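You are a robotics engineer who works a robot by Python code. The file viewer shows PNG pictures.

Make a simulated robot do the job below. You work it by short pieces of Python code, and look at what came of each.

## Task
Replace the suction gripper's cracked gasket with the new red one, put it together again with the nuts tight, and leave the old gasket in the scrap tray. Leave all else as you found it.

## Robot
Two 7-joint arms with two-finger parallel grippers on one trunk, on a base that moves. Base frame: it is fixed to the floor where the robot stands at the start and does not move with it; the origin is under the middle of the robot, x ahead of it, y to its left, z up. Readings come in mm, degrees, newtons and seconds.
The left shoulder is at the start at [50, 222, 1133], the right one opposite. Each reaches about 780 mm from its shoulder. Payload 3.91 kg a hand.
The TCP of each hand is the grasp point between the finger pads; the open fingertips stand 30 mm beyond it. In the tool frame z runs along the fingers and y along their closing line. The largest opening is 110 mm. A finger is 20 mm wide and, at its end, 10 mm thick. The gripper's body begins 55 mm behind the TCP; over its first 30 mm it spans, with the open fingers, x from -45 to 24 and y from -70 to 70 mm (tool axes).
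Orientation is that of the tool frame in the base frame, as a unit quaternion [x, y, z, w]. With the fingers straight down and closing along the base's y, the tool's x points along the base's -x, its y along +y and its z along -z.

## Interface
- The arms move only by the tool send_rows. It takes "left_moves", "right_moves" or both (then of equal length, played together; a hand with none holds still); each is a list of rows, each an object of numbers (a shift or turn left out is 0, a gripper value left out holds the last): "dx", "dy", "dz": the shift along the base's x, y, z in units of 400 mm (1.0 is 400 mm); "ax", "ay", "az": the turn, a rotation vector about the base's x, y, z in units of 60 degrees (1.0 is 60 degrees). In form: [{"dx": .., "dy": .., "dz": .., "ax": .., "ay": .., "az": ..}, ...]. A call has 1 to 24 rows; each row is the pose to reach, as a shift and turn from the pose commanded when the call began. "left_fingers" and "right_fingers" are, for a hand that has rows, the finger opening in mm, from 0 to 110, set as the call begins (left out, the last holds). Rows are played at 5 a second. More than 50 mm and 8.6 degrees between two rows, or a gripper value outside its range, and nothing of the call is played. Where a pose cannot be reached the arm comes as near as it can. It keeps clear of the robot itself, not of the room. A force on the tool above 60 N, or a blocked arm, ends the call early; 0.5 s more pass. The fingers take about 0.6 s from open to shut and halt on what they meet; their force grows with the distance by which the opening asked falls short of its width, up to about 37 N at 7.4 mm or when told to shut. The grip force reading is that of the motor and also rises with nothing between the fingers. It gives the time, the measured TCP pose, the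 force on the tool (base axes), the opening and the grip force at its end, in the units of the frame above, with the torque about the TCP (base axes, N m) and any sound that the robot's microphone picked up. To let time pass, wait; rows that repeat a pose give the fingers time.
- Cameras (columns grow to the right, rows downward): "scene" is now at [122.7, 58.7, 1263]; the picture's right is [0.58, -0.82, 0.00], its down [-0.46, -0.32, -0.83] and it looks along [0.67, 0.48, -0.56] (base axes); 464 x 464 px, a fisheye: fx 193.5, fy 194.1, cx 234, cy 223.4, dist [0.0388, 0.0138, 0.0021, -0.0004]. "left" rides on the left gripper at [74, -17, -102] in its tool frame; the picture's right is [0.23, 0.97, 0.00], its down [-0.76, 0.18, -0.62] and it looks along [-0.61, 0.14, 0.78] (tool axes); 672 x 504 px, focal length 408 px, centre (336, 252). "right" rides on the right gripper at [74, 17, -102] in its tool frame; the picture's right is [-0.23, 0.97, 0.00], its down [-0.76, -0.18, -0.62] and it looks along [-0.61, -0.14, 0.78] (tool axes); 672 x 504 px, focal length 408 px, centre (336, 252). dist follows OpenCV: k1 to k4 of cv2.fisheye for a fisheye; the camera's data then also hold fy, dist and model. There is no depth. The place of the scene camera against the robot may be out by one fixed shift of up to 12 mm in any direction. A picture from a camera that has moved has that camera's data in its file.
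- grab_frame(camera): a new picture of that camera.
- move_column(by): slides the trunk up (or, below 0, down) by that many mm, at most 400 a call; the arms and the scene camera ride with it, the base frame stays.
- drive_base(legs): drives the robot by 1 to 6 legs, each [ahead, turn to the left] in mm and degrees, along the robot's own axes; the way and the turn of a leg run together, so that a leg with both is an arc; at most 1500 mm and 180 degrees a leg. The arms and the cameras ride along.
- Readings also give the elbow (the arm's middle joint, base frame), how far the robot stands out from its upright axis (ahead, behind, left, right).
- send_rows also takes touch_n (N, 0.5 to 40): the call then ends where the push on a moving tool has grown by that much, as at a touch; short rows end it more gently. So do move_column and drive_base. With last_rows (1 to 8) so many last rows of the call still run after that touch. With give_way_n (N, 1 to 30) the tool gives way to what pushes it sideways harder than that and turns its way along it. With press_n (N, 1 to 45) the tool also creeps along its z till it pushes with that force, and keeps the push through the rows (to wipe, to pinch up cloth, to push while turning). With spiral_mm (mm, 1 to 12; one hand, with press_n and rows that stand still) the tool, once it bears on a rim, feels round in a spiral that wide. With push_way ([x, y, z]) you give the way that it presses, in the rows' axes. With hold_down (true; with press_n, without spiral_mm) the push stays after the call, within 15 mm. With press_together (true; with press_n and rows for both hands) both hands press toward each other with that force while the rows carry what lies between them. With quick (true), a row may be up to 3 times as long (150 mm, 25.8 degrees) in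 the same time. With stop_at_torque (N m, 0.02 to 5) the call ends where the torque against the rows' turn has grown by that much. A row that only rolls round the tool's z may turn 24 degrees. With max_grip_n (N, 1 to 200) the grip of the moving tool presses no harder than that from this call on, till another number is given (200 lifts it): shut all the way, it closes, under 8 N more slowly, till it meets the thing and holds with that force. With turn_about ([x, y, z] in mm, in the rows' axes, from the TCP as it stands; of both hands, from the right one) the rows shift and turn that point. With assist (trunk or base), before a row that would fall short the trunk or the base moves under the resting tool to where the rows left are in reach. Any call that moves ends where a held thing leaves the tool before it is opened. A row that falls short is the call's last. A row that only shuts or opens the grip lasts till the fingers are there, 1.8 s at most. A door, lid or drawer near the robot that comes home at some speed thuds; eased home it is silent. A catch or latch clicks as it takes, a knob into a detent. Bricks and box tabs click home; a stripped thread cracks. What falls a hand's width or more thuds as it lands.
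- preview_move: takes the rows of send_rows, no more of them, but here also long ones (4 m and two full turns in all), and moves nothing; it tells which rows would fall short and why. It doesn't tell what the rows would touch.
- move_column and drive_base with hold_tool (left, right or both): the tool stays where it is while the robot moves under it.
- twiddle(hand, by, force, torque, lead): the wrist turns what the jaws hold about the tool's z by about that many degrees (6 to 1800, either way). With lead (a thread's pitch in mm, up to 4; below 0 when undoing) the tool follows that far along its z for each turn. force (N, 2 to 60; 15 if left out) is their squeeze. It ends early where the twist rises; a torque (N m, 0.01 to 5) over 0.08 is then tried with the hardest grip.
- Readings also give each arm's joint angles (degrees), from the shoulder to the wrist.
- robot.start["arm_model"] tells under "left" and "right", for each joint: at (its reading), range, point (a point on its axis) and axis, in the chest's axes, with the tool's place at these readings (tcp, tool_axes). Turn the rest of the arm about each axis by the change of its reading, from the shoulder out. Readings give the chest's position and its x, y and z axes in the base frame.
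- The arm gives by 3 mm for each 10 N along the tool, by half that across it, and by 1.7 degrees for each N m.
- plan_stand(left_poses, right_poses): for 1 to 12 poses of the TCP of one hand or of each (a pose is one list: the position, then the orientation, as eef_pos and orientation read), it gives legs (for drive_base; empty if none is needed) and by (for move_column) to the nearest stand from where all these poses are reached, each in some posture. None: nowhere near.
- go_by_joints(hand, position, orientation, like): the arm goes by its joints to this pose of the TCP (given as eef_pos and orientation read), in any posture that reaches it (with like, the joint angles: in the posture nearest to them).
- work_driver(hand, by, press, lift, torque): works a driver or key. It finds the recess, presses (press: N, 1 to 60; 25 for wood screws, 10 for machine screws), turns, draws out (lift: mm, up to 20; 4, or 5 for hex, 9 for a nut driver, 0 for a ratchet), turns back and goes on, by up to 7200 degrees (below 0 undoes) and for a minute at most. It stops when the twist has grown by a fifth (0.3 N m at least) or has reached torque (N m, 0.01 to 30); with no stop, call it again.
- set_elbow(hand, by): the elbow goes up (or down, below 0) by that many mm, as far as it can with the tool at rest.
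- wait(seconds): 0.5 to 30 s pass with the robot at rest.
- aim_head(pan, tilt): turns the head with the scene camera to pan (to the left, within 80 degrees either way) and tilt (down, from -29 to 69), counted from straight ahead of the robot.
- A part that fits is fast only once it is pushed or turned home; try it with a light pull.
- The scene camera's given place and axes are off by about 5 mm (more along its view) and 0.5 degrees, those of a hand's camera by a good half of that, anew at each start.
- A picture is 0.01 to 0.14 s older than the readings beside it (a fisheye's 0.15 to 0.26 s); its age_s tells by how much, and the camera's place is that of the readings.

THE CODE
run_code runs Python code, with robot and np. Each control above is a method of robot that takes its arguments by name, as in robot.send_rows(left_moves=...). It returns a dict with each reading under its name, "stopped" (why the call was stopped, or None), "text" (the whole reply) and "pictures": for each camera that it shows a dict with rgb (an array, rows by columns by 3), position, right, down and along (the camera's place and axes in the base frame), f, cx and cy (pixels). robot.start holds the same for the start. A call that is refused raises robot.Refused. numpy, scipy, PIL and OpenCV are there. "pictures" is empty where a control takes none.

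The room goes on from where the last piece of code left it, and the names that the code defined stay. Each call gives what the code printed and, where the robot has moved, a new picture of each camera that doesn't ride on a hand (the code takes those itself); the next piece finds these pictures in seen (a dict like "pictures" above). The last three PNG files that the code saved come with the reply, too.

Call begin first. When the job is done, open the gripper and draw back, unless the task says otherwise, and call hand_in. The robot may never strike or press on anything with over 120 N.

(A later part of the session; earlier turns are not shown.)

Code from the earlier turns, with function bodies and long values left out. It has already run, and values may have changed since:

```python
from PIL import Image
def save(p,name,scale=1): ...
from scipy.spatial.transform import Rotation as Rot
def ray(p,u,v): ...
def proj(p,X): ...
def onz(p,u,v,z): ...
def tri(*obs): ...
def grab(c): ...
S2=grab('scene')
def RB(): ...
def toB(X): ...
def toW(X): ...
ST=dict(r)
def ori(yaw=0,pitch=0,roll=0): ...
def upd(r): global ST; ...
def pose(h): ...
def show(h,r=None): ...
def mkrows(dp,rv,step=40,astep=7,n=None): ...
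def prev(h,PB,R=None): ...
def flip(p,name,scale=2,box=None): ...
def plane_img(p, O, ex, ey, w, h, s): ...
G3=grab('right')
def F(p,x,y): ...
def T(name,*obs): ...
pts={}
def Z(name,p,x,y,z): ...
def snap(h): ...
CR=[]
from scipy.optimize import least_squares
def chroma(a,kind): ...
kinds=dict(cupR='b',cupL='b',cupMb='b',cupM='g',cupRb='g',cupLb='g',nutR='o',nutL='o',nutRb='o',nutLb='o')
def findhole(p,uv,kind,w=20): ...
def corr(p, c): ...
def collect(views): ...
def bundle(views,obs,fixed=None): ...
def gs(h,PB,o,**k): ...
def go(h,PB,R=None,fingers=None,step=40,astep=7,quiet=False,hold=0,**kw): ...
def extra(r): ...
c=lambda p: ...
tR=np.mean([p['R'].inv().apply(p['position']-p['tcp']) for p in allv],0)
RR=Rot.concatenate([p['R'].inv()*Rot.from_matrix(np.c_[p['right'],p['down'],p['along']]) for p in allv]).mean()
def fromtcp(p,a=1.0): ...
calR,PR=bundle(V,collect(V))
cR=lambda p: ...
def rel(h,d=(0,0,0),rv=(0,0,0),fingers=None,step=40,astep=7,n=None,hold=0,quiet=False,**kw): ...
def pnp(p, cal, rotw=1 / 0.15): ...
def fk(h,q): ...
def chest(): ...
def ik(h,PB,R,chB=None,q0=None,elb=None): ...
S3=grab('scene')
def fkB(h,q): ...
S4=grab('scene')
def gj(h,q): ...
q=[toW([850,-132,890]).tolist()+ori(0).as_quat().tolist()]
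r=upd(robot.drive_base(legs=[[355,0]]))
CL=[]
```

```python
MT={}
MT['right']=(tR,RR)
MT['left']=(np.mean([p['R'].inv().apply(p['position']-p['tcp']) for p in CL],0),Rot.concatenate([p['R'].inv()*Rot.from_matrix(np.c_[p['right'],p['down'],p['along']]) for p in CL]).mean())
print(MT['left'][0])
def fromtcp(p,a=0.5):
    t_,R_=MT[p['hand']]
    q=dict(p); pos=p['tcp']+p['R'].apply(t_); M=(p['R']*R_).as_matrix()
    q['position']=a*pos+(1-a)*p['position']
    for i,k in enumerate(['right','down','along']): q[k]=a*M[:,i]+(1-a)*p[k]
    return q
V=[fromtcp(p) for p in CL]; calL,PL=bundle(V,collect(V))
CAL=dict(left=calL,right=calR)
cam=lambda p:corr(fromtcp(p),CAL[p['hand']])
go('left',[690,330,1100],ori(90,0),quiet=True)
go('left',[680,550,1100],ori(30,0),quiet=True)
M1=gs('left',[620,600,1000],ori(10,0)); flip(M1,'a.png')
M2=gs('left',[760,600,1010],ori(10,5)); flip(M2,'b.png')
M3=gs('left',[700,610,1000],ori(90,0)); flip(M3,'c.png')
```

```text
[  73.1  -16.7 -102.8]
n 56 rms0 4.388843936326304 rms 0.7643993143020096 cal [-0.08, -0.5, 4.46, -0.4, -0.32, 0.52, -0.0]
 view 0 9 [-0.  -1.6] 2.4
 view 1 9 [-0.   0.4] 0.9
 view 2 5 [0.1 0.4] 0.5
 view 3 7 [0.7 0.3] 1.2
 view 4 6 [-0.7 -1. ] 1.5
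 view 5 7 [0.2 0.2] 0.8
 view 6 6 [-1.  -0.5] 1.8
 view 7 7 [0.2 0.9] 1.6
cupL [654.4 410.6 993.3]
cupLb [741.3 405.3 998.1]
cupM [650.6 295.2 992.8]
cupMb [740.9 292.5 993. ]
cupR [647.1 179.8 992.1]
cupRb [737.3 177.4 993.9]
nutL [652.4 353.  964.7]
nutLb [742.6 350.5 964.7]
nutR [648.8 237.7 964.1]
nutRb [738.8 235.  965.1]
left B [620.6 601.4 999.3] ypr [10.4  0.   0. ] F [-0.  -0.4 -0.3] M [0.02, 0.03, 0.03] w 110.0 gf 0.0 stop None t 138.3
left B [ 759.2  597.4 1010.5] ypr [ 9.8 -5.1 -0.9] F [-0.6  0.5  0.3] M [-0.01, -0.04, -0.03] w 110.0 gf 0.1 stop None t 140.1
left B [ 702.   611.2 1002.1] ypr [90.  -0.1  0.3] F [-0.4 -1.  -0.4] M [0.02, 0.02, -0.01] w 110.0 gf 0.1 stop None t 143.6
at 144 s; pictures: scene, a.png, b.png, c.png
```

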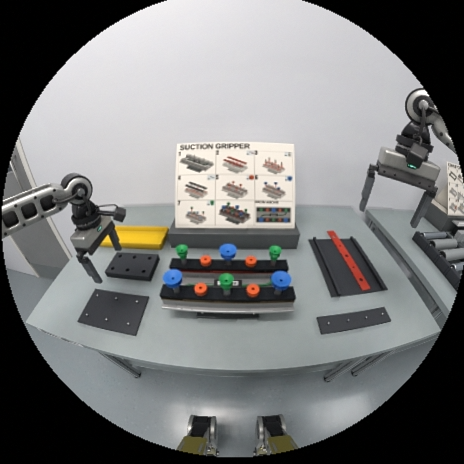

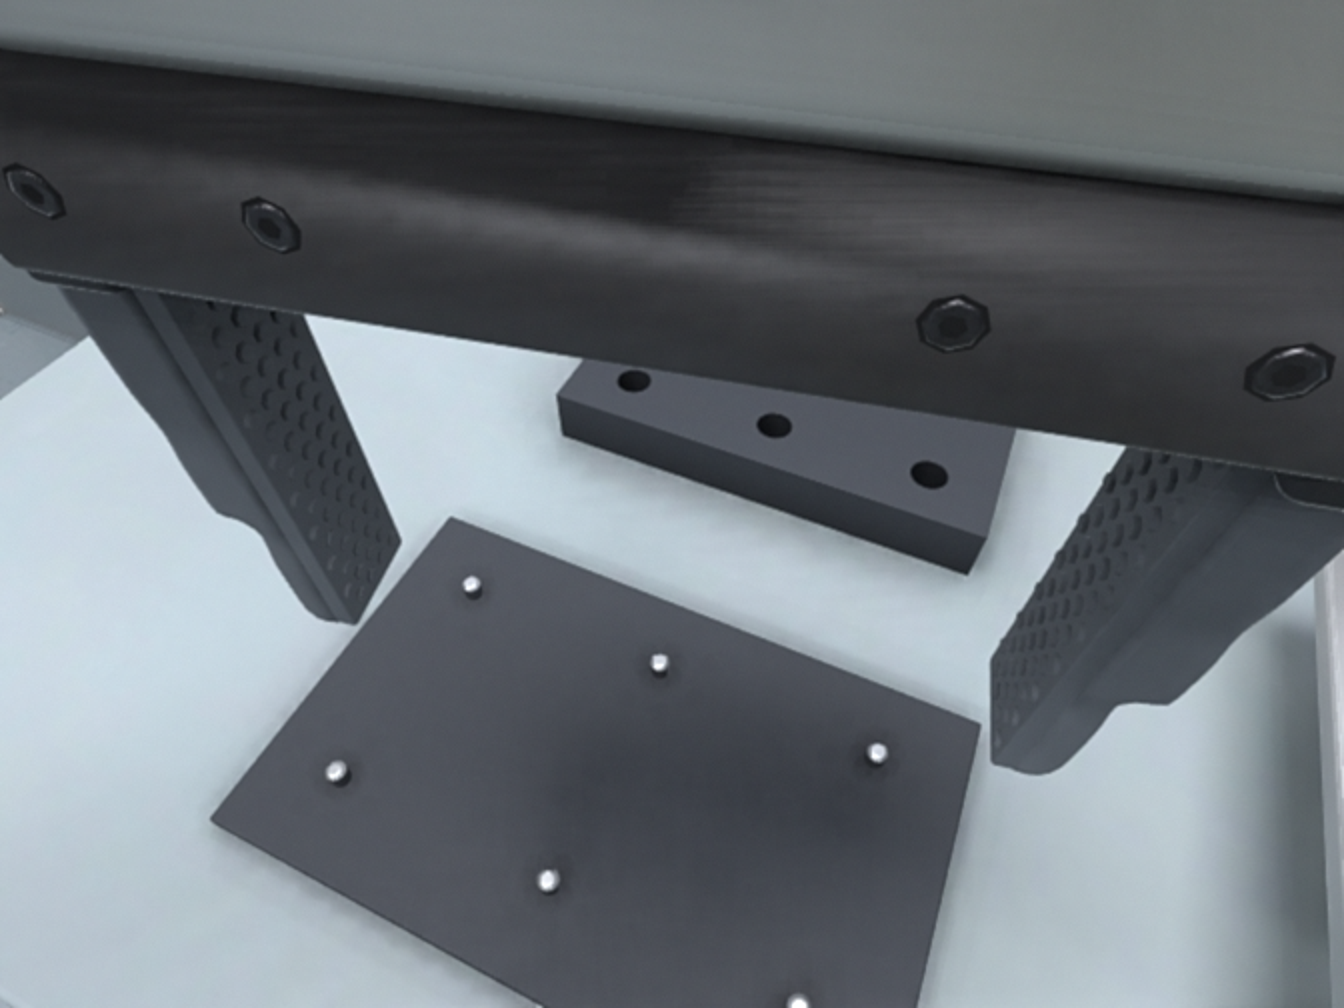

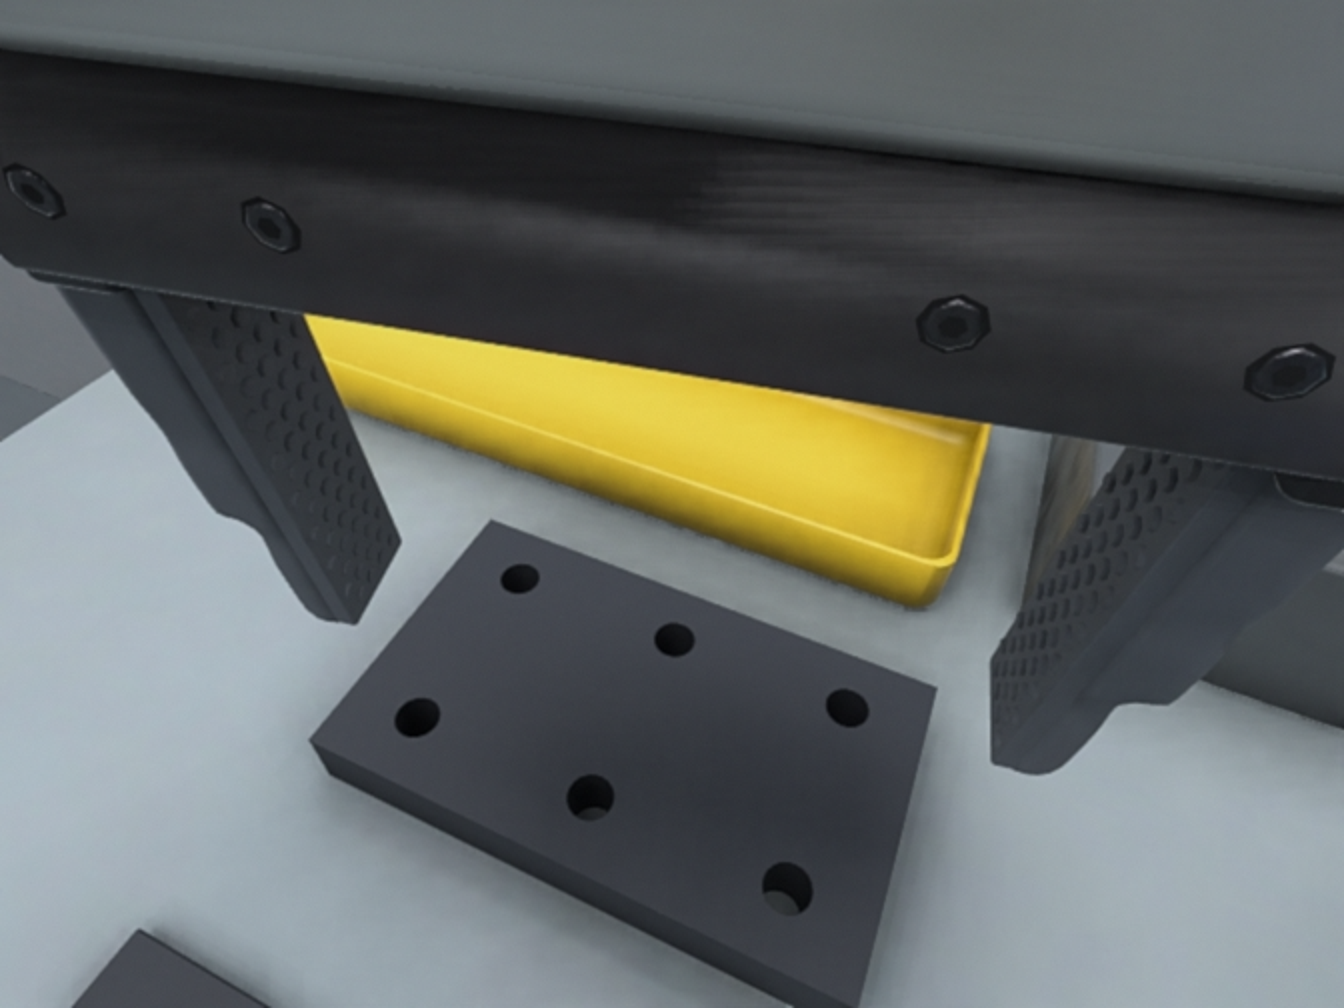

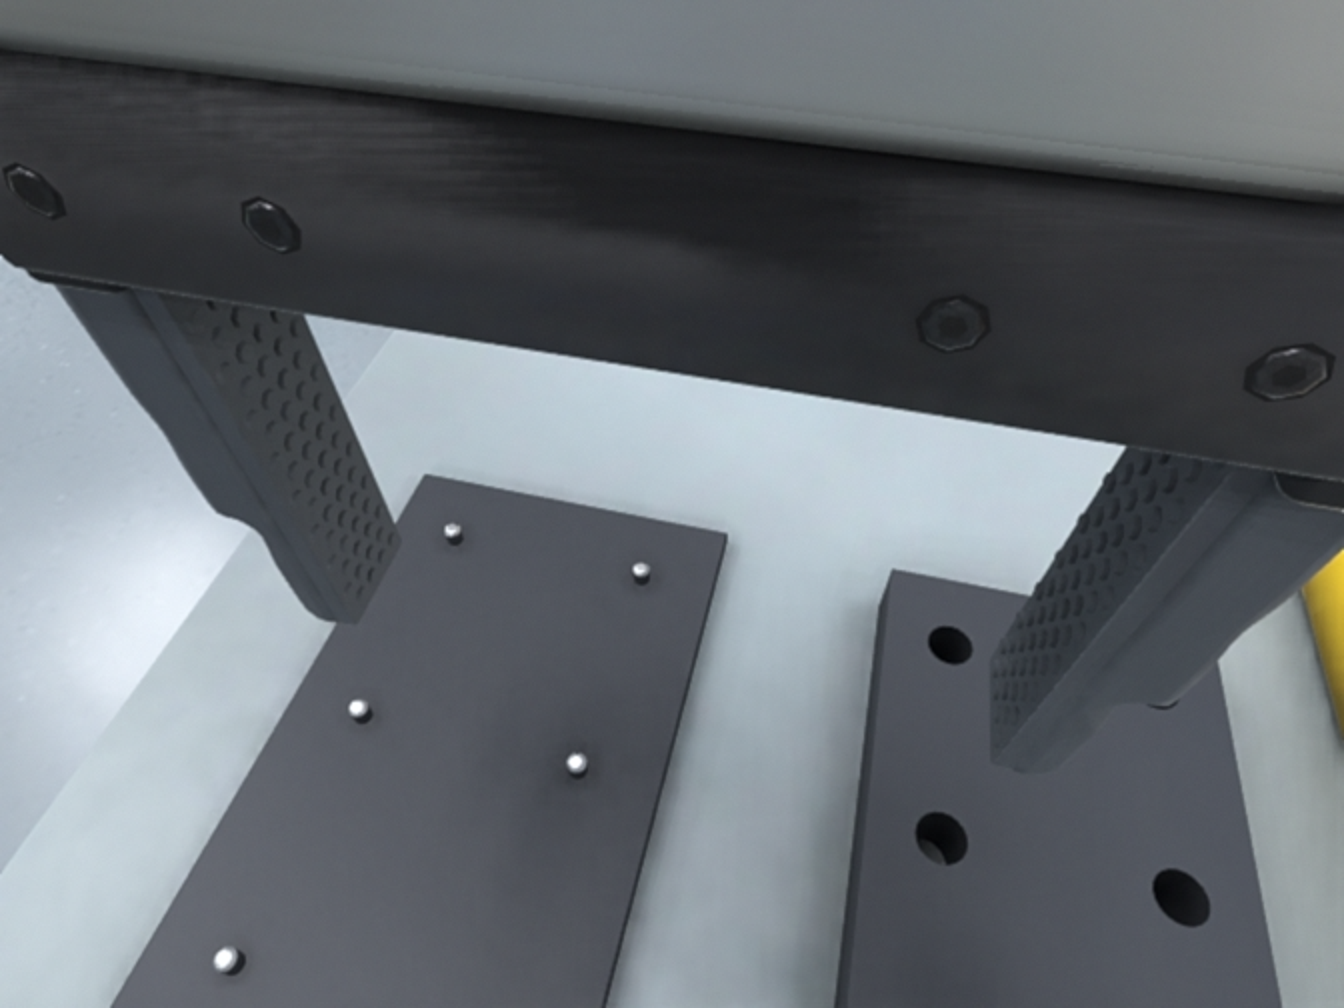

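```python
go('left',[560,780,1020],ori(60,0))
go('right',[560,100,1080],ori(-30,0))
FG={'left':[],'right':[]}
for w in [100,60,24]:
    for h in ['left','right']:
        r=rel(h,fingers=w,hold=4,quiet=True); p=snap(h); p['w']=r[h+'_grip_width']; FG[h].append(p); print(h,p['w'])
def toolcam(h,cal=None):
    t_,R_=MT[h]; M=R_.as_matrix()
    p=dict(position=t_.copy(),right=M[:,0],down=M[:,1],along=M[:,2],f=407.6,cx=336.,cy=252.)
    return corr(p,CAL[h] if cal is None else cal)
from PIL import ImageDraw
def crop(p,box,s,marks=(),lines=(),gamma=1.0):
    a=p['rgb'][box[1]:box[3],box[0]:box[2]]
    if gamma!=1: a=(255*(a/255.)**gamma).astype('u1')
    im=Image.fromarray(a).resize((a.shape[1]*s,a.shape[0]*s),Image.BICUBIC); d=ImageDraw.Draw(im)
    for m in marks:
        x,y=(m[0]-box[0])*s,(m[1]-box[1])*s; d.line([x-4,y,x+4,y],fill=(255,0,255)); d.line([x,y-4,x,y+4],fill=(255,0,255))
    for L in lines: d.line([((m[0]-box[0])*s,(m[1]-box[1])*s) for m in L],fill=(255,255,0))
    return im
for h,nm in [('left','a.png'),('right','b.png')]:
    tc=toolcam(h); ims=[]
    for p in FG[h]:
        mk=[proj(tc,[x,y*p['w']/2,z]) for x in (-10,10) for y in (-1,1) for z in (30,0,-30)]
        ims.append(np.array(crop(p,(100,100,570,260),2,mk,gamma=0.7)))
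    Image.fromarray(np.vstack(ims)).save(nm)
```

```text
left B [ 558.4  778.6 1018.8] ypr [60.1  0.1 -0.1] F [ 0.4 -0.1  0. ] M [0.01, 0.02, 0.03] w 110.0 gf 0.1 stop None t 145.3
right B [ 560.4   98.9 1080.8] ypr [-30.1  -0.1   0.1] F [ 1.  -0.5 -0.5] M [0.02, -0.03, -0.01] w 109.9 gf 0.0 stop None t 146.7
left 100.1
right 100.0
left 60.2
right 60.1
left 24.1
right 23.8
at 155 s; pictures: scene, a.png, b.png
```

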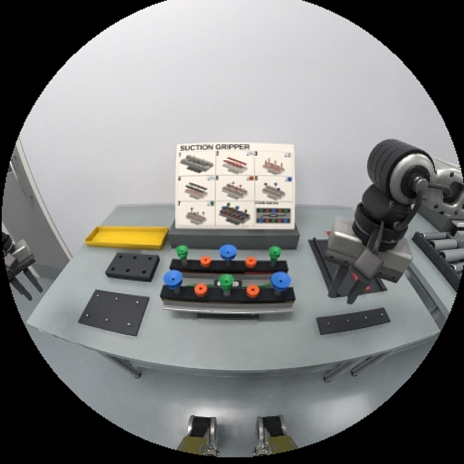

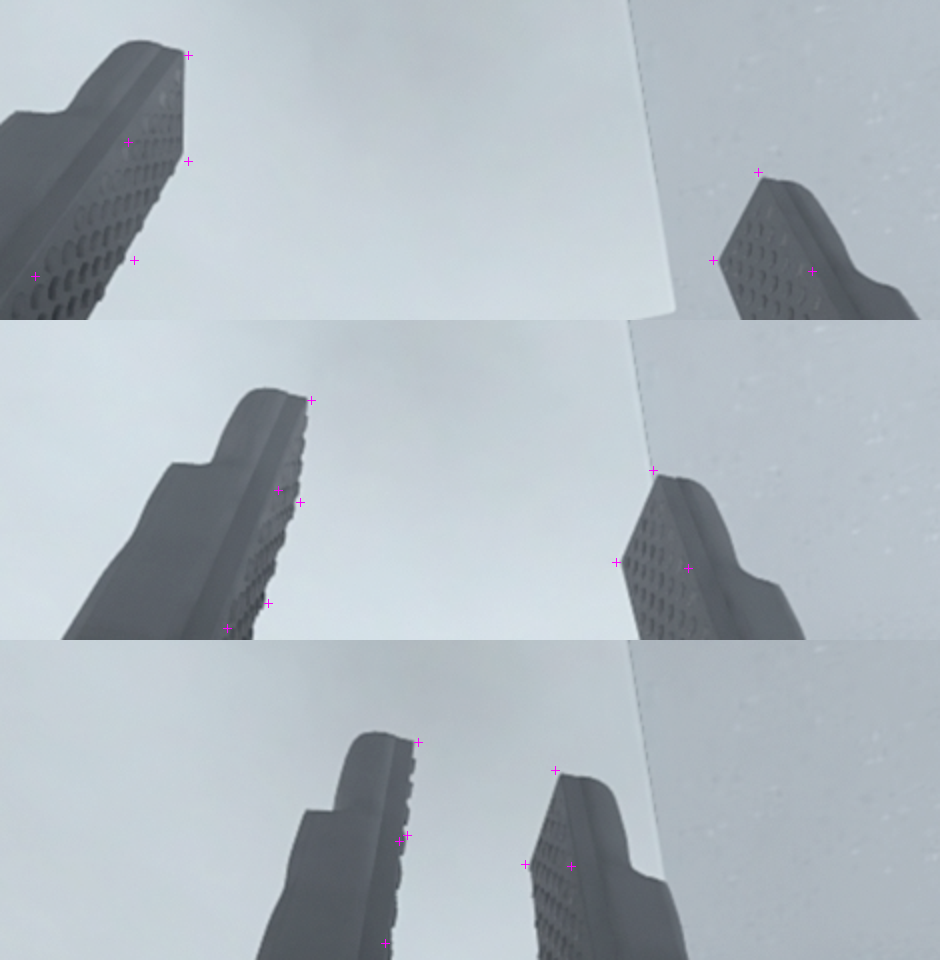

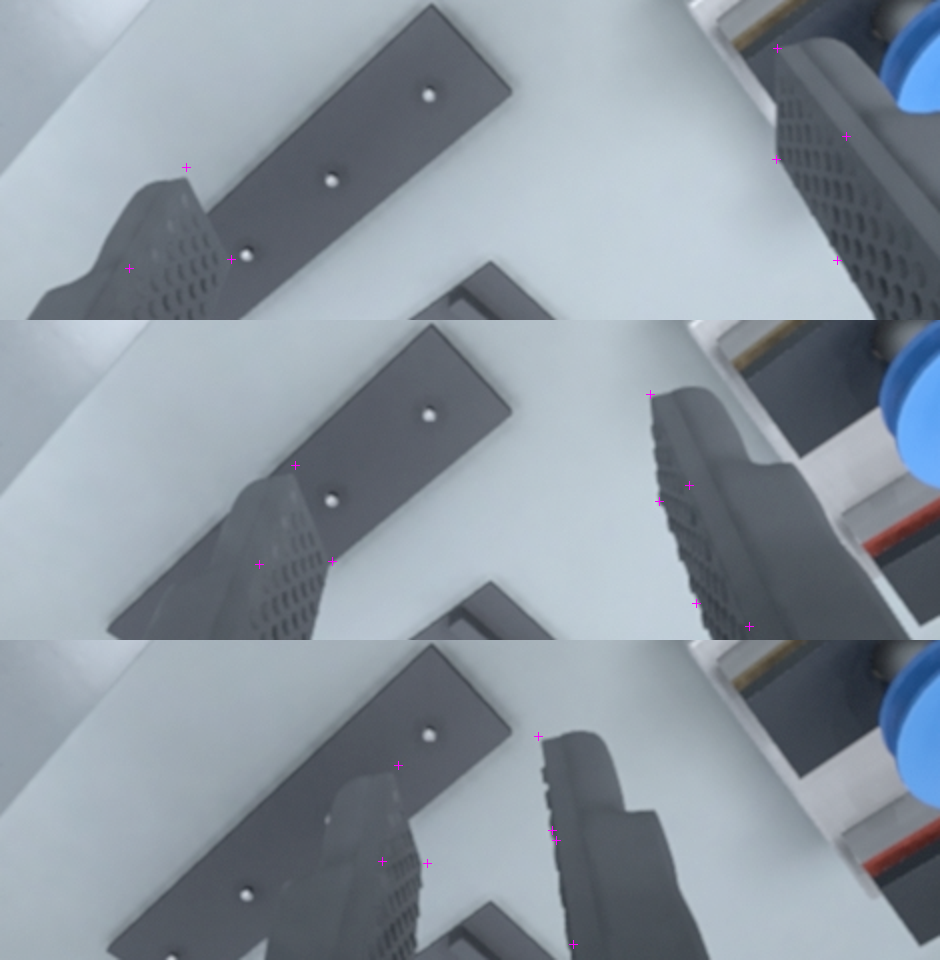

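```python
def cc(x,y): return np.array([100+x/2,100+y/2])
def ff(x,y): return np.array([672-x/2,504-y/2])
FO={'left':[(100.1,1,-1,cc(185,52)),(100.1,-1,-1,cc(183,153)),(100.1,1,1,cc(763,178)),(100.1,-1,1,cc(718,261)),(60.2,1,-1,cc(308,78)),(60.2,1,1,cc(659,155)),(60.2,-1,1,cc(621,243)),(24.1,1,-1,cc(415,101)),(24.1,1,1,cc(561,134)),(24.1,-1,1,cc(530,225)),(110,-1,1,ff(401,541)),(110,1,1,ff(357,623)),(110,-1,-1,ff(991,660)),(110,1,-1,ff(993,763))],
'right':[(100,1,-1,cc(186,178)),(100,1,1,cc(776,48)),(100,-1,1,cc(777,153)),(60.1,1,-1,cc(294,154)),(60.1,-1,-1,cc(330,243)),(60.1,1,1,cc(651,77)),(23.9,1,-1,cc(392,133)),(23.9,-1,-1,cc(422,225)),(23.9,1,1,cc(542,100)),(110,-1,-1,ff(941,540)),(110,1,-1,ff(989,622)),(110,-1,1,ff(338,659)),(110,1,1,ff(334,765))]}
grid=dict(cupL=(0,2,0),cupM=(0,0,1),cupR=(0,-2,0),nutL=(0,1,2),nutR=(0,-1,2),cupLb=(1,2,1),cupMb=(1,0,0),cupRb=(1,-2,1),nutLb=(1,1,2),nutRb=(1,-1,2))
def gp(g,k):
    i,j,m=grid[k]; a=np.radians(g[2]); x=i*g[3]; y=j*g[4]
    return np.array([g[0]+x*np.cos(a)+y*np.sin(a),g[1]-x*np.sin(a)+y*np.cos(a),g[5+m]])
VV=[fromtcp(p) for p in CR+CL]
OB=[]
for i,p in enumerate(VV):
    q=corr(p,CAL[p['hand']])
    for k in kinds:
        uv=findhole(p,proj(q,toW(pts[k])),kinds[k])
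        if uv is not None: OB.append((i,k,uv))
def res(x,rep=False):
    cal={'left':x[:6],'right':x[6:12]}; fa,fz,fb=x[12:15]; g=x[15:23]; dB=x[23:26]; pv=x[26:].reshape(-1,6)
    vs=[corr(corr(p,cal[p['hand']]),pv[i]) for i,p in enumerate(VV)]
    g2=g.copy(); g2[:3]+=dB
    P={'right':{k:toW(gp(g,k)) for k in grid},'left':{k:toW(gp(g2,k)) for k in grid}}
    r1=np.concatenate([proj(vs[i],P[vs[i]['hand']][k])-uv for i,k,uv in OB])
    r2=[]
    for h in FO:
        tc=toolcam(h,cal[h])
        r2+=[proj(tc,[sx*fa,sy*(w/2+fb),fz])-uv for w,sx,sy,uv in FO[h]]
    r2=np.concatenate(r2)
    if rep: print('rms holes',r1.std(),'fingers',r2.std(),'pv',pv.std(0).round(2).tolist())
    return np.r_[r1/0.25,r2/0.6,(pv/[.6,.6,.6,.07,.07,.07]).ravel(),(fz-30)/0.5,(fa-10)/1,fb/1,x[:12]/np.tile([3,3,5,.4,.4,.4],2),dB/[1,1,0.3]]
x0=np.r_[calL[:6],calR[:6],9.5,30,0.5,650.5,295,0.8,90,57.5,993,993,964,0,0,0,np.zeros(6*len(VV))]
so=least_squares(res,x0,loss='soft_l1',f_scale=2,max_nfev=15); x=so.x; res(x,True)
print('calL',x[:6].round(2).tolist(),'calR',x[6:12].round(2).tolist(),'fing',x[12:15].round(2).tolist(),'g',x[15:23].round(2).tolist(),'dB',x[23:26].round(2).tolist())
for h,cal in [('left',x[:6]),('right',x[6:12])]:
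    tc=toolcam(h,cal); print(h,tc['position'],[tc[k].round(4).tolist() for k in ('right','down','along')])
```

```text
rms holes 0.2966307919884688 fingers 0.5308942373168167 pv [0.22, 0.48, 0.34, 0.03, 0.02, 0.03]
calL [-0.82, 0.5, 5.38, -0.04, 0.03, -0.14] calR [-0.96, 0.73, 7.97, 0.02, 0.05, 0.14] fing [9.51, 29.88, 0.79] g [650.85, 295.1, 1.22, 89.92, 57.48, 992.81, 992.79, 964.15] dB [-0.11, -0.3, -0.23]
left [ 69.3 -16.7 -98.9] [[0.2292, 0.9734, 0.002], [-0.7609, 0.1805, -0.6233], [-0.607, 0.1414, 0.782]]
right [ 68.4  14.7 -96.4] [[-0.2273, 0.9738, -0.0013], [-0.7611, -0.1785, -0.6236], [-0.6075, -0.1407, 0.7818]]
at 155 s; pictures: none, as the robot has not moved
```

```python
CAL=dict(left=x[:6].copy(),right=x[6:12].copy())
g=x[15:23].copy(); g[:3]+=x[23:26]/2
PW={k:toW(gp(g,k)) for k in grid}
H=np.radians(18.0-g[2])
pts={k:toB(v) for k,v in PW.items()}
print(np.degrees(H),pts)
def cam(p):
    if 'tcp' not in p: return corr(p,CAL['right'])
    q0=fromtcp(p); q=corr(q0,CAL[p['hand']])
    t_,R_=MT[p['hand']]
    M=np.c_[q0['right'],q0['down'],q0['along']]
    q['R']=Rot.from_matrix(M)*R_.inv(); q['tcp']=q0['position']-q['R'].apply(t_)
    return q
def gridim(a,O,sx,sy,s,step=10,lab=2):
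    im=Image.fromarray(a); d=ImageDraw.Draw(im)
    for ax,sg in ((0,sx),(1,sy)):
        n=a.shape[1-ax]/s; lo,hi=sorted([O[ax],O[ax]+sg*n])
        for v in np.arange(np.ceil(lo/step)*step,hi,step):
            t=(v-O[ax])*sg*s
            if ax==0: d.line([t,0,t,8],fill=(255,0,255)); d.line([t,a.shape[0]-8,t,a.shape[0]],fill=(255,0,255))
            else: d.line([0,t,8,t],fill=(255,0,255)); d.line([a.shape[1]-8,t,a.shape[1],t],fill=(255,0,255))
            if round(v/step)%lab==0: d.text((t+2,8) if ax==0 else (10,t-5),'%g'%v,fill=(255,0,255))
    return im
def side(q,X,Y0,Y1,Z0,Z1,s=5,gamma=0.8):
    a=plane_img(q,[X,Y1,Z1],[0,-1,0],[0,0,-1],Y1-Y0,Z1-Z0,s); a=(255*(a/255.)**gamma).astype('u1')
    return gridim(a,(Y1,Z1),-1,-1,s,lab=1)
def top(q,Zp,X0,X1,Y0,Y1,s=5,gamma=0.8,marks=()):
    a=plane_img(q,[X1,Y1,Zp],[0,-1,0],[-1,0,0],Y1-Y0,X1-X0,s); a=(255*(a/255.)**gamma).astype('u1')
    im=gridim(a,(Y1,X1),-1,-1,s,lab=1 if s>=4 else 2); d=ImageDraw.Draw(im)
    for m in marks:
        u,v=(Y1-m[1])*s,(X1-m[0])*s; d.line([u-5,v,u+5,v],fill=(255,0,255)); d.line([u,v-5,u,v+5],fill=(255,0,255))
        if len(m)>2: rr=m[2]*s; d.ellipse([u-rr,v-rr,u+rr,v+rr],outline=(255,255,0))
    return im
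X0=pts['cupM'][0]; Y0=pts['cupM'][1]
side(cam(G3),X0,150,350,890,1010,6).save('a.png')
side(cam(G3),X0-17,150,350,890,1010,6,0.6).save('b.png')
m1,m2,m3=cam(M1),cam(M2),cam(M3)
for nm,a,b in [('pinFL',(337,771),(452,530)),('pinFM',(548,880),(359,707)),('pinFR',(798,1003),(226,958)),('pinBL',(471,584),(640,569)),('pinBM',(659,662),(576,762))]: pts[nm]=T(nm,(m1,*a),(m3,*b))
pts['pinBR']=Z('pinBR',m1,877,752,pts['pinBM'][2])
pts['hFL']=T('hFL',(m1,634,380),(m2,417,717),(m3,950,644))
pts['hFM']=T('hFM',(m1,774,425),(m2,590,797),(m3,941,838))
pts['hFR']=T('hFR',(m1,929,474),(m2,787,888))
pts['hBM']=T('hBM',(m2,674,639),(m3,1181,897))
T('plate c',(m1,451,517),(m3,727,534))
T('block c',(m1,558,396),(m2,310,741),(m3,892,570))
```

```text
16.89419339585909 {'cupL': array([645. , 422.4, 992.8]), 'cupM': array([645. , 307.5, 992.8]), 'cupR': array([645. , 192.5, 992.8]), 'nutL': array([645. , 364.9, 964.2]), 'nutR': array([645. , 250. , 964.2]), 'cupLb': array([734.9, 422.4, 992.8]), 'cupMb': array([734.9, 307.5, 992.8]), 'cupRb': array([734.9, 192.5, 992.8]), 'nutLb': array([734.9, 364.9, 964.2]), 'nutRb': array([734.9, 250. , 964.2])}
pinFL [584.  709.7 858.8] [0.3, 0.3]
pinFM [584.  637.6 858.5] [0.4, 0.4]
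pinFR [584.8 565.2 860.2] [0.1, 0.1]
pinBL [656.3 710.  859. ] [0.2, 0.2]
pinBM [656.5 637.8 858.9] [0.0, 0.0]
pinBR [656.8 565.1 858.9]
hFL [760.6 698.3 871.4] [0.3, 1.1, 0.9]
hFM [760.8 637.9 871. ] [0.3, 1.1, 0.9]
hFR [758.5 577.4 874.2] [0.2, 0.2]
hBM [825.5 640.1 863.9] [0.7, 0.7]
plate c [682.3 738.1 851.5] [0.3, 0.3]
block c [740.6 722.7 870.5] [0.7, 1.2, 1.1]
at 155 s; pictures: a.png, b.png
```

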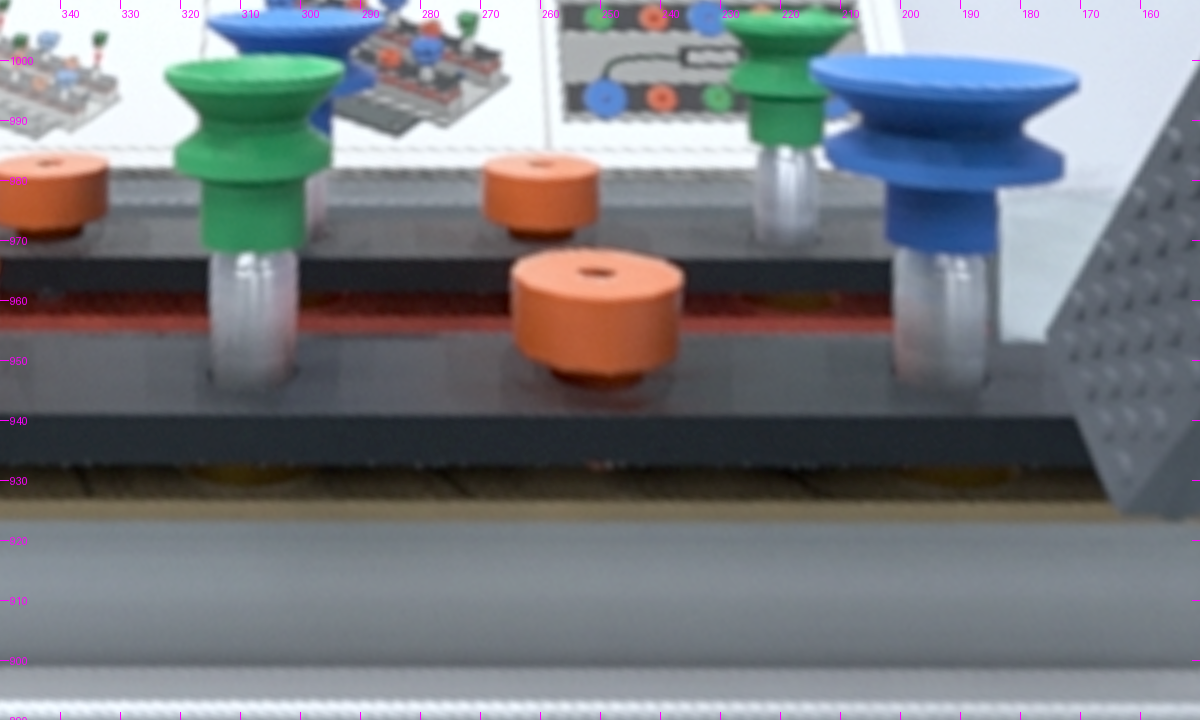

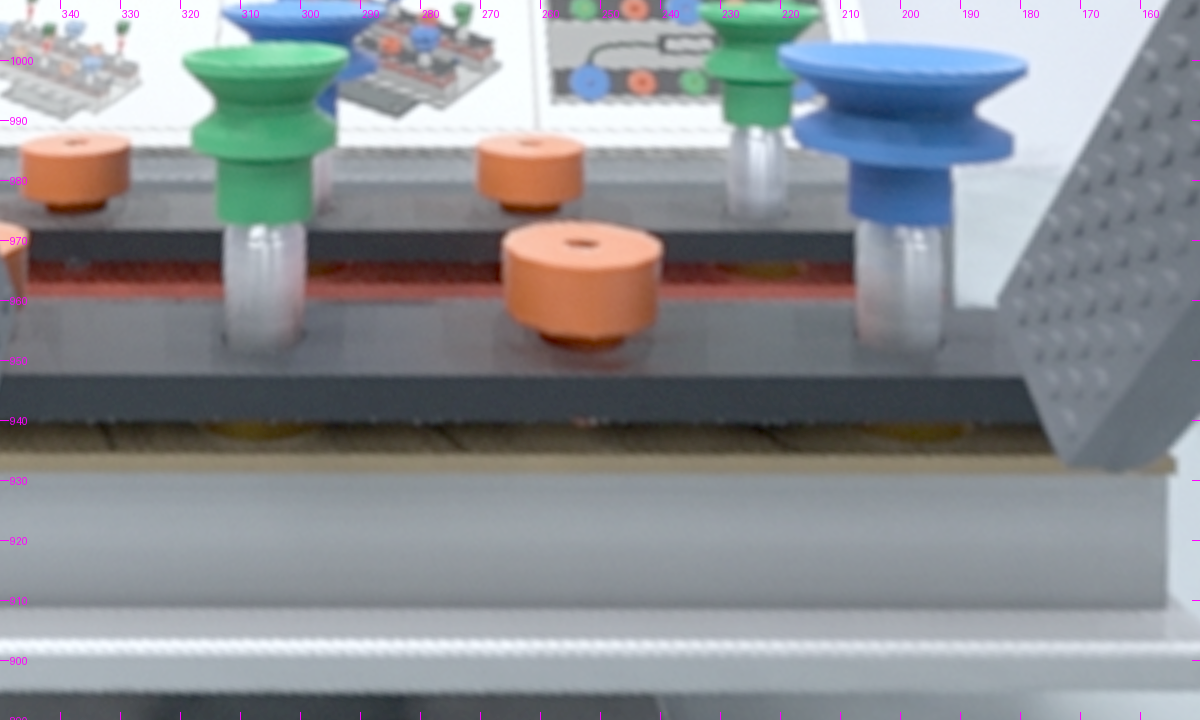

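```python
def look(h,wait=0.5):
    if wait: upd(robot.wait(seconds=wait))
    return cam(snap(h))
def tcpB(q): return toB(q['tcp'])
def locate(q,key):
    uv=findhole(q,proj(q,toW(pts[key])),kinds[key])
    return None if uv is None else toB(onz(q,*uv,pts[key][2]))
def rotfix(q,R):
    return toB(np.degrees((R*q['R'].inv()).as_rotvec()))
def servo(h,fn,z=None,R=None,n=3,tol=0.35,off=(0,0)):
    for i in range(n+1):
        q=look(h); t=fn(q)
        if t is None: print('not found'); return q,None
        d=np.r_[t[:2]+np.array(off)-tcpB(q)[:2],0 if z is None else z-tcpB(q)[2]]
        rv=np.zeros(3) if R is None else rotfix(q,R)
        print(' servo target',t,'tcp',tcpB(q),'d',d.round(2).tolist(),'rv',rv.round(2).tolist())
        if (np.linalg.norm(d[:2])<tol and abs(d[2])<1.5 and np.abs(rv).max()<0.35) or i==n: return q,d
        if abs(d[2])<1.5: d[2]=0
        if np.abs(rv).max()<0.25: rv[:]=0
        rel(h,d,rv,quiet=True,step=10)
go('right',[560,20,1100],ori(-45,0),fingers=60,quiet=True)
go('left',[600,600,1070],ori(20,0),fingers=62,quiet=True)
go('left',[645,422.4,1070],ori(0,0),quiet=True)
go('left',[645,422.4,1040],ori(0,0))
q,d=servo('left',lambda q:locate(q,'cupL'),R=ori(0,0))
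flip(q,'a.png')
```

```text
left B [ 643.6  420.6 1038.4] ypr [-0.1  0.2  0.3] F [-0.6 -0.5  0.9] M [0.02, -0.02, -0.01] w 62.0 gf 0.1 stop None t 160.2
 servo target [644.7 421.9 992.8] tcp [ 643.5  420.5 1039.5] d [1.22, 1.44, 0.0] rv [-0.18, -0.23, 0.07]
 servo target [643.9 422.3 992.8] tcp [ 645.   422.1 1038.9] d [-1.11, 0.23, 0.0] rv [-0.19, -0.2, 0.06]
 servo target [645.5 422.1 992.8] tcp [ 645.3  422.9 1039.6] d [0.18, -0.8, 0.0] rv [-0.13, -0.22, 0.07]
 servo target [645.  422.  992.8] tcp [ 644.7  421.6 1041. ] d [0.26, 0.31, 0.0] rv [-0.17, -0.23, 0.11]
at 164 s; pictures: scene, a.png
```

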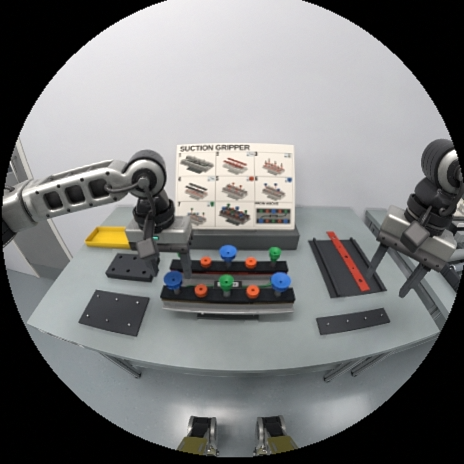

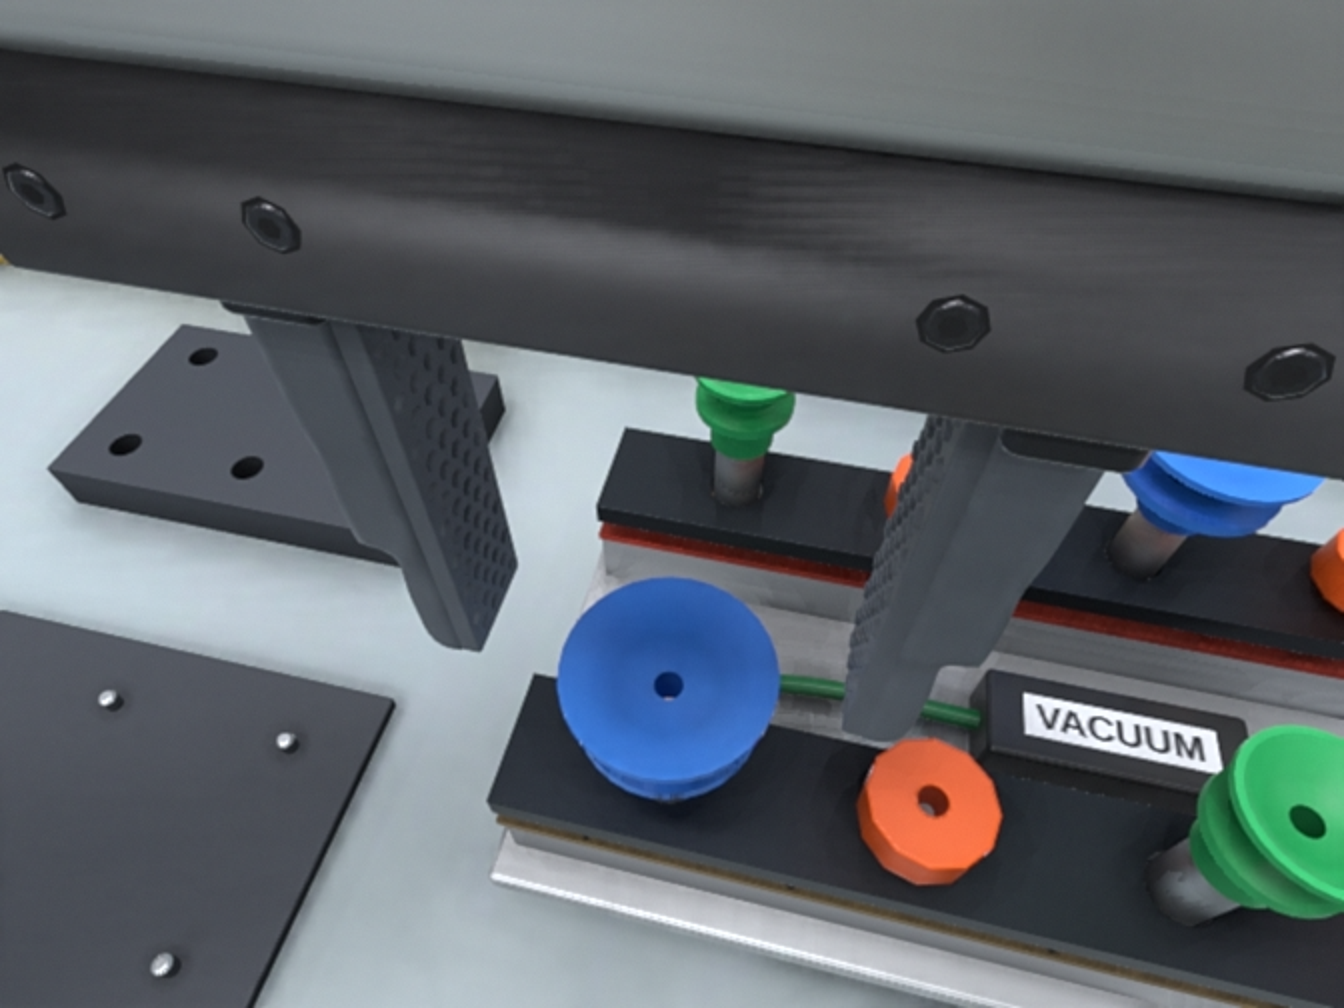

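```python
rel('left',(0,0,-34),step=10,touch_n=6)
q,d=servo('left',lambda q:locate(q,'cupL'),n=1,tol=0.5)
r=rel('left',fingers=0,hold=4,max_grip_n=30)
qa=look('left'); flip(qa,'a.png',2,(186,80,486,380))
for i in range(8):
    r=rel('left',(0,0,2),hold=1)
    if abs(r['left_contact_force'][2])>30 or r['stopped']: break
qb=look('left'); flip(qb,'b.png',2,(186,80,486,380))
```

```text
left B [ 644.6  421.6 1005. ] ypr [-0.1  0.2  0.1] F [1.  0.6 0.4] M [-0.01, 0.0, -0.03] w 62.0 gf 0.0 stop None t 165.5
 servo target [644.5 421.4 992.8] tcp [ 644.   421.3 1005.7] d [0.51, 0.07, 0.0] rv [0.0, 0.0, 0.0]
 servo target [644.1 421.8 992.8] tcp [ 645.1  421.8 1005.2] d [-0.94, 0.05, 0.0] rv [0.0, 0.0, 0.0]
left B [ 644.7  421.9 1005.2] ypr [-0.1  0.2  0.1] F [0.  0.  0.6] M [0.05, -0.0, -0.01] w 40.0 gf 27.4 stop None t 168.7
left B [ 644.7  422.2 1005.2] ypr [-0.1  0.3  0.2] F [ 0.9 -3.  -2.3] M [-0.02, -0.03, 0.02] w 40.0 gf 27.4 stop None t 169.7
left B [ 644.7  422.2 1005.2] ypr [-0.1  0.3  0.2] F [ 0.5 -3.  -7.2] M [-0.05, -0.05, -0.02] w 40.0 gf 27.0 stop None t 170.2
left B [ 645.8  422.2 1010. ] ypr [-0.1  0.2  0.1] F [-0.5 -1.2 -1.9] M [-0.07, 0.01, 0.0] w 40.0 gf 27.3 stop None t 170.7
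  TEXT: ['heard: pop']
left B [ 645.2  422.3 1013.4] ypr [-0.1  0.3  0.2] F [ 0.3 -0.6  0.2] M [0.01, 0.01, 0.0] w 40.0 gf 27.9 stop None t 171.2
left B [ 646.5  423.  1014.8] ypr [-0.1  0.3  0.2] F [-0.6 -0.  -0.8] M [-0.01, -0.03, 0.0] w 40.0 gf 27.6 stop None t 171.7
left B [ 644.4  422.3 1016.7] ypr [-0.1  0.3  0.2] F [-0.7  0.4  0.4] M [0.05, 0.02, -0.01] w 40.0 gf 27.0 stop None t 172.3
left B [ 645.9  423.3 1020.1] ypr [-0.1  0.3  0.2] F [-0.2  0.2 -0.1] M [0.01, 0.03, 0.01] w 40.0 gf 27.0 stop None t 172.8
left B [ 645.3  421.9 1020.8] ypr [-0.1  0.3  0.2] F [-1.2 -0.1 -0.4] M [0.03, 0.03, 0.02] w 40.0 gf 27.2 stop None t 173.3
at 174 s; pictures: scene, a.png, b.png
```

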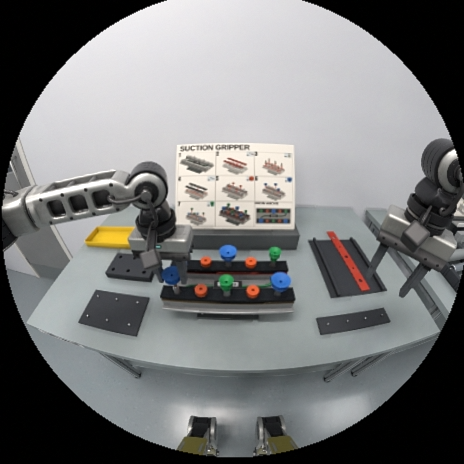

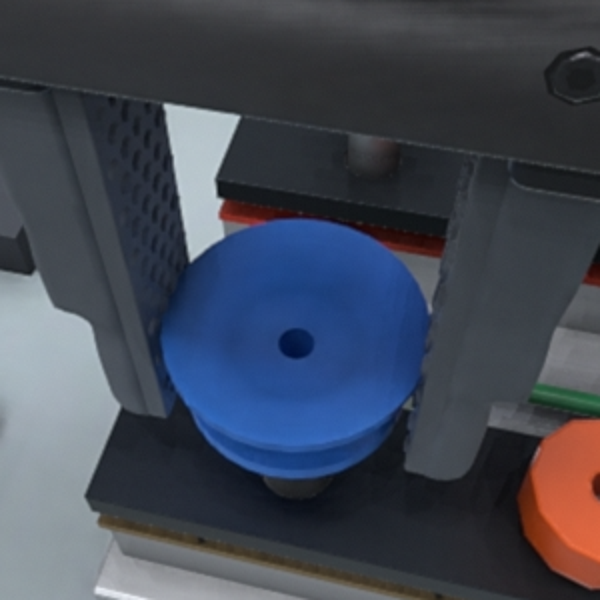

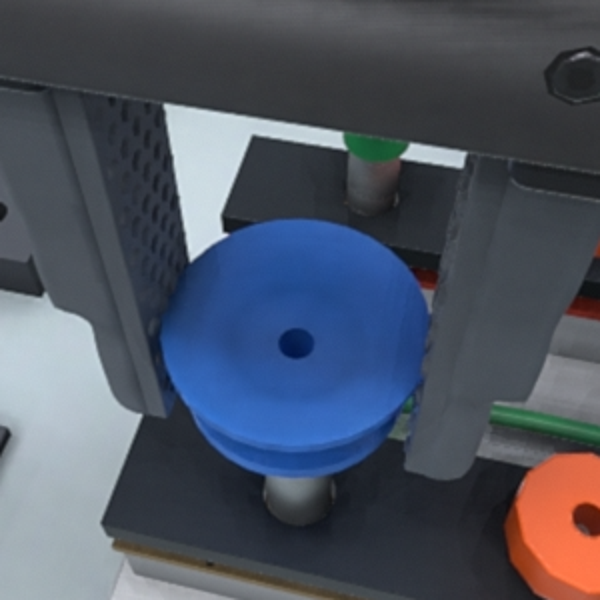

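```python
def intool(h,uv,zt):
    o,d=ray(toolcam(h),*uv); return o+d*(zt-o[2])/d[2]
def heldcup(q,kind,zt=12.5):
    uv=findhole(q,proj(toolcam(q['hand']),[0,0,zt]),kind); return intool(q['hand'],uv,zt)
print('held',heldcup(qb,'b'))
def findpin(p,uv,w=11):
    u,v=int(round(uv[0])),int(round(uv[1]))
    if not(w<u<671-w and w<v<503-w): return None
    a=p['rgb'][v-w:v+w+1,u-w:u+w+1].astype(float); gch=a.min(2)
    ring=np.r_[a[0],a[-1],a[:,0],a[:,-1]]
    if ring.max()>150 or (ring.max(1)-ring.min(1)).max()>45: return None
    bg=np.median(gch); mx=gch.max()
    if mx<bg+70: return None
    wt=np.clip((gch-bg-(mx-bg)*0.2)/((mx-bg)*0.25),0,1)
    yy,xx=np.mgrid[:2*w+1,:2*w+1]
    return np.array([(wt*xx).sum()/wt.sum()+u-w+0.5,(wt*yy).sum()/wt.sum()+v-w+0.5])
for nm,(i,j) in dict(FL=(0,1),FM=(0,0),FR=(0,-1),BL=(1,1),BM=(1,0),BR=(1,-1)).items(): pts['pin'+nm]=np.array([584.3+72*i,637.6+72*j,859.])
PINS=['pin'+k for k in ['FL','FM','FR','BL','BM','BR']]
def multi(q,key,keys,finder,verbose=True):
    ds=[]
    for k in keys:
        uv=finder(q,proj(q,toW(pts[k])),k)
        if uv is not None:
            d=toB(onz(q,*uv,pts[k][2]))-pts[k]
            if np.linalg.norm(d)<4: ds.append((k,d))
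    if verbose: print('   ',[(k,d[:2].round(1).tolist()) for k,d in ds])
    if not ds: return None
    w=np.array([1/(15+np.linalg.norm(pts[k]-pts[key])) for k,d in ds])
    return pts[key]+(w[:,None]*np.array([d for k,d in ds])).sum(0)/w.sum()
fpin=lambda q,uv,k:findpin(q,uv)
rel('left',(0,0,35),step=15,quiet=True)
qs=look('left'); flip(qs,'b.png',2)
go('left',[656.3,565.6,1050],ori(0,0),step=30,quiet=True)
go('left',[656.3,565.6,955],ori(0,0),step=25)
q,d=servo('left',lambda q:multi(q,'pinBR',PINS,fpin),R=ori(0,0),n=2)
print('held',heldcup(q,'b'))
flip(q,'a.png')
```

```text
held [ 1.   0.4 12.5]
left B [656.2 563.9 955.8] ypr [ 0.1 -0.1 -0.2] F [0.3 0.  0.4] M [0.01, 0.01, -0.01] w 40.0 gf 27.3 stop None t 178.2
    [('pinBL', [0.2, 1.5]), ('pinBM', [0.4, 0.6]), ('pinBR', [0.4, -0.3])]
 servo target [656.7 565.6 859. ] tcp [655.2 564.2 956. ] d [1.5, 1.39, 0.0] rv [0.18, 0.08, -0.14]
    [('pinBL', [0.0, 1.6]), ('pinBM', [0.2, 0.9]), ('pinBR', [0.1, 0.2])]
 servo target [656.4 566.  859. ] tcp [657.2 566.8 955.6] d [-0.77, -0.83, 0.0] rv [0.18, 0.02, -0.19]
    [('pinBL', [-0.6, 1.0]), ('pinBM', [-0.5, 0.6]), ('pinBR', [-0.5, -0.0])]
 servo target [655.8 565.8 859. ] tcp [656.6 566.6 956.2] d [-0.85, -0.82, 0.0] rv [0.18, 0.08, -0.19]
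held [ 0.7 -0.  12.5]
at 181 s; pictures: scene, b.png, a.png
```

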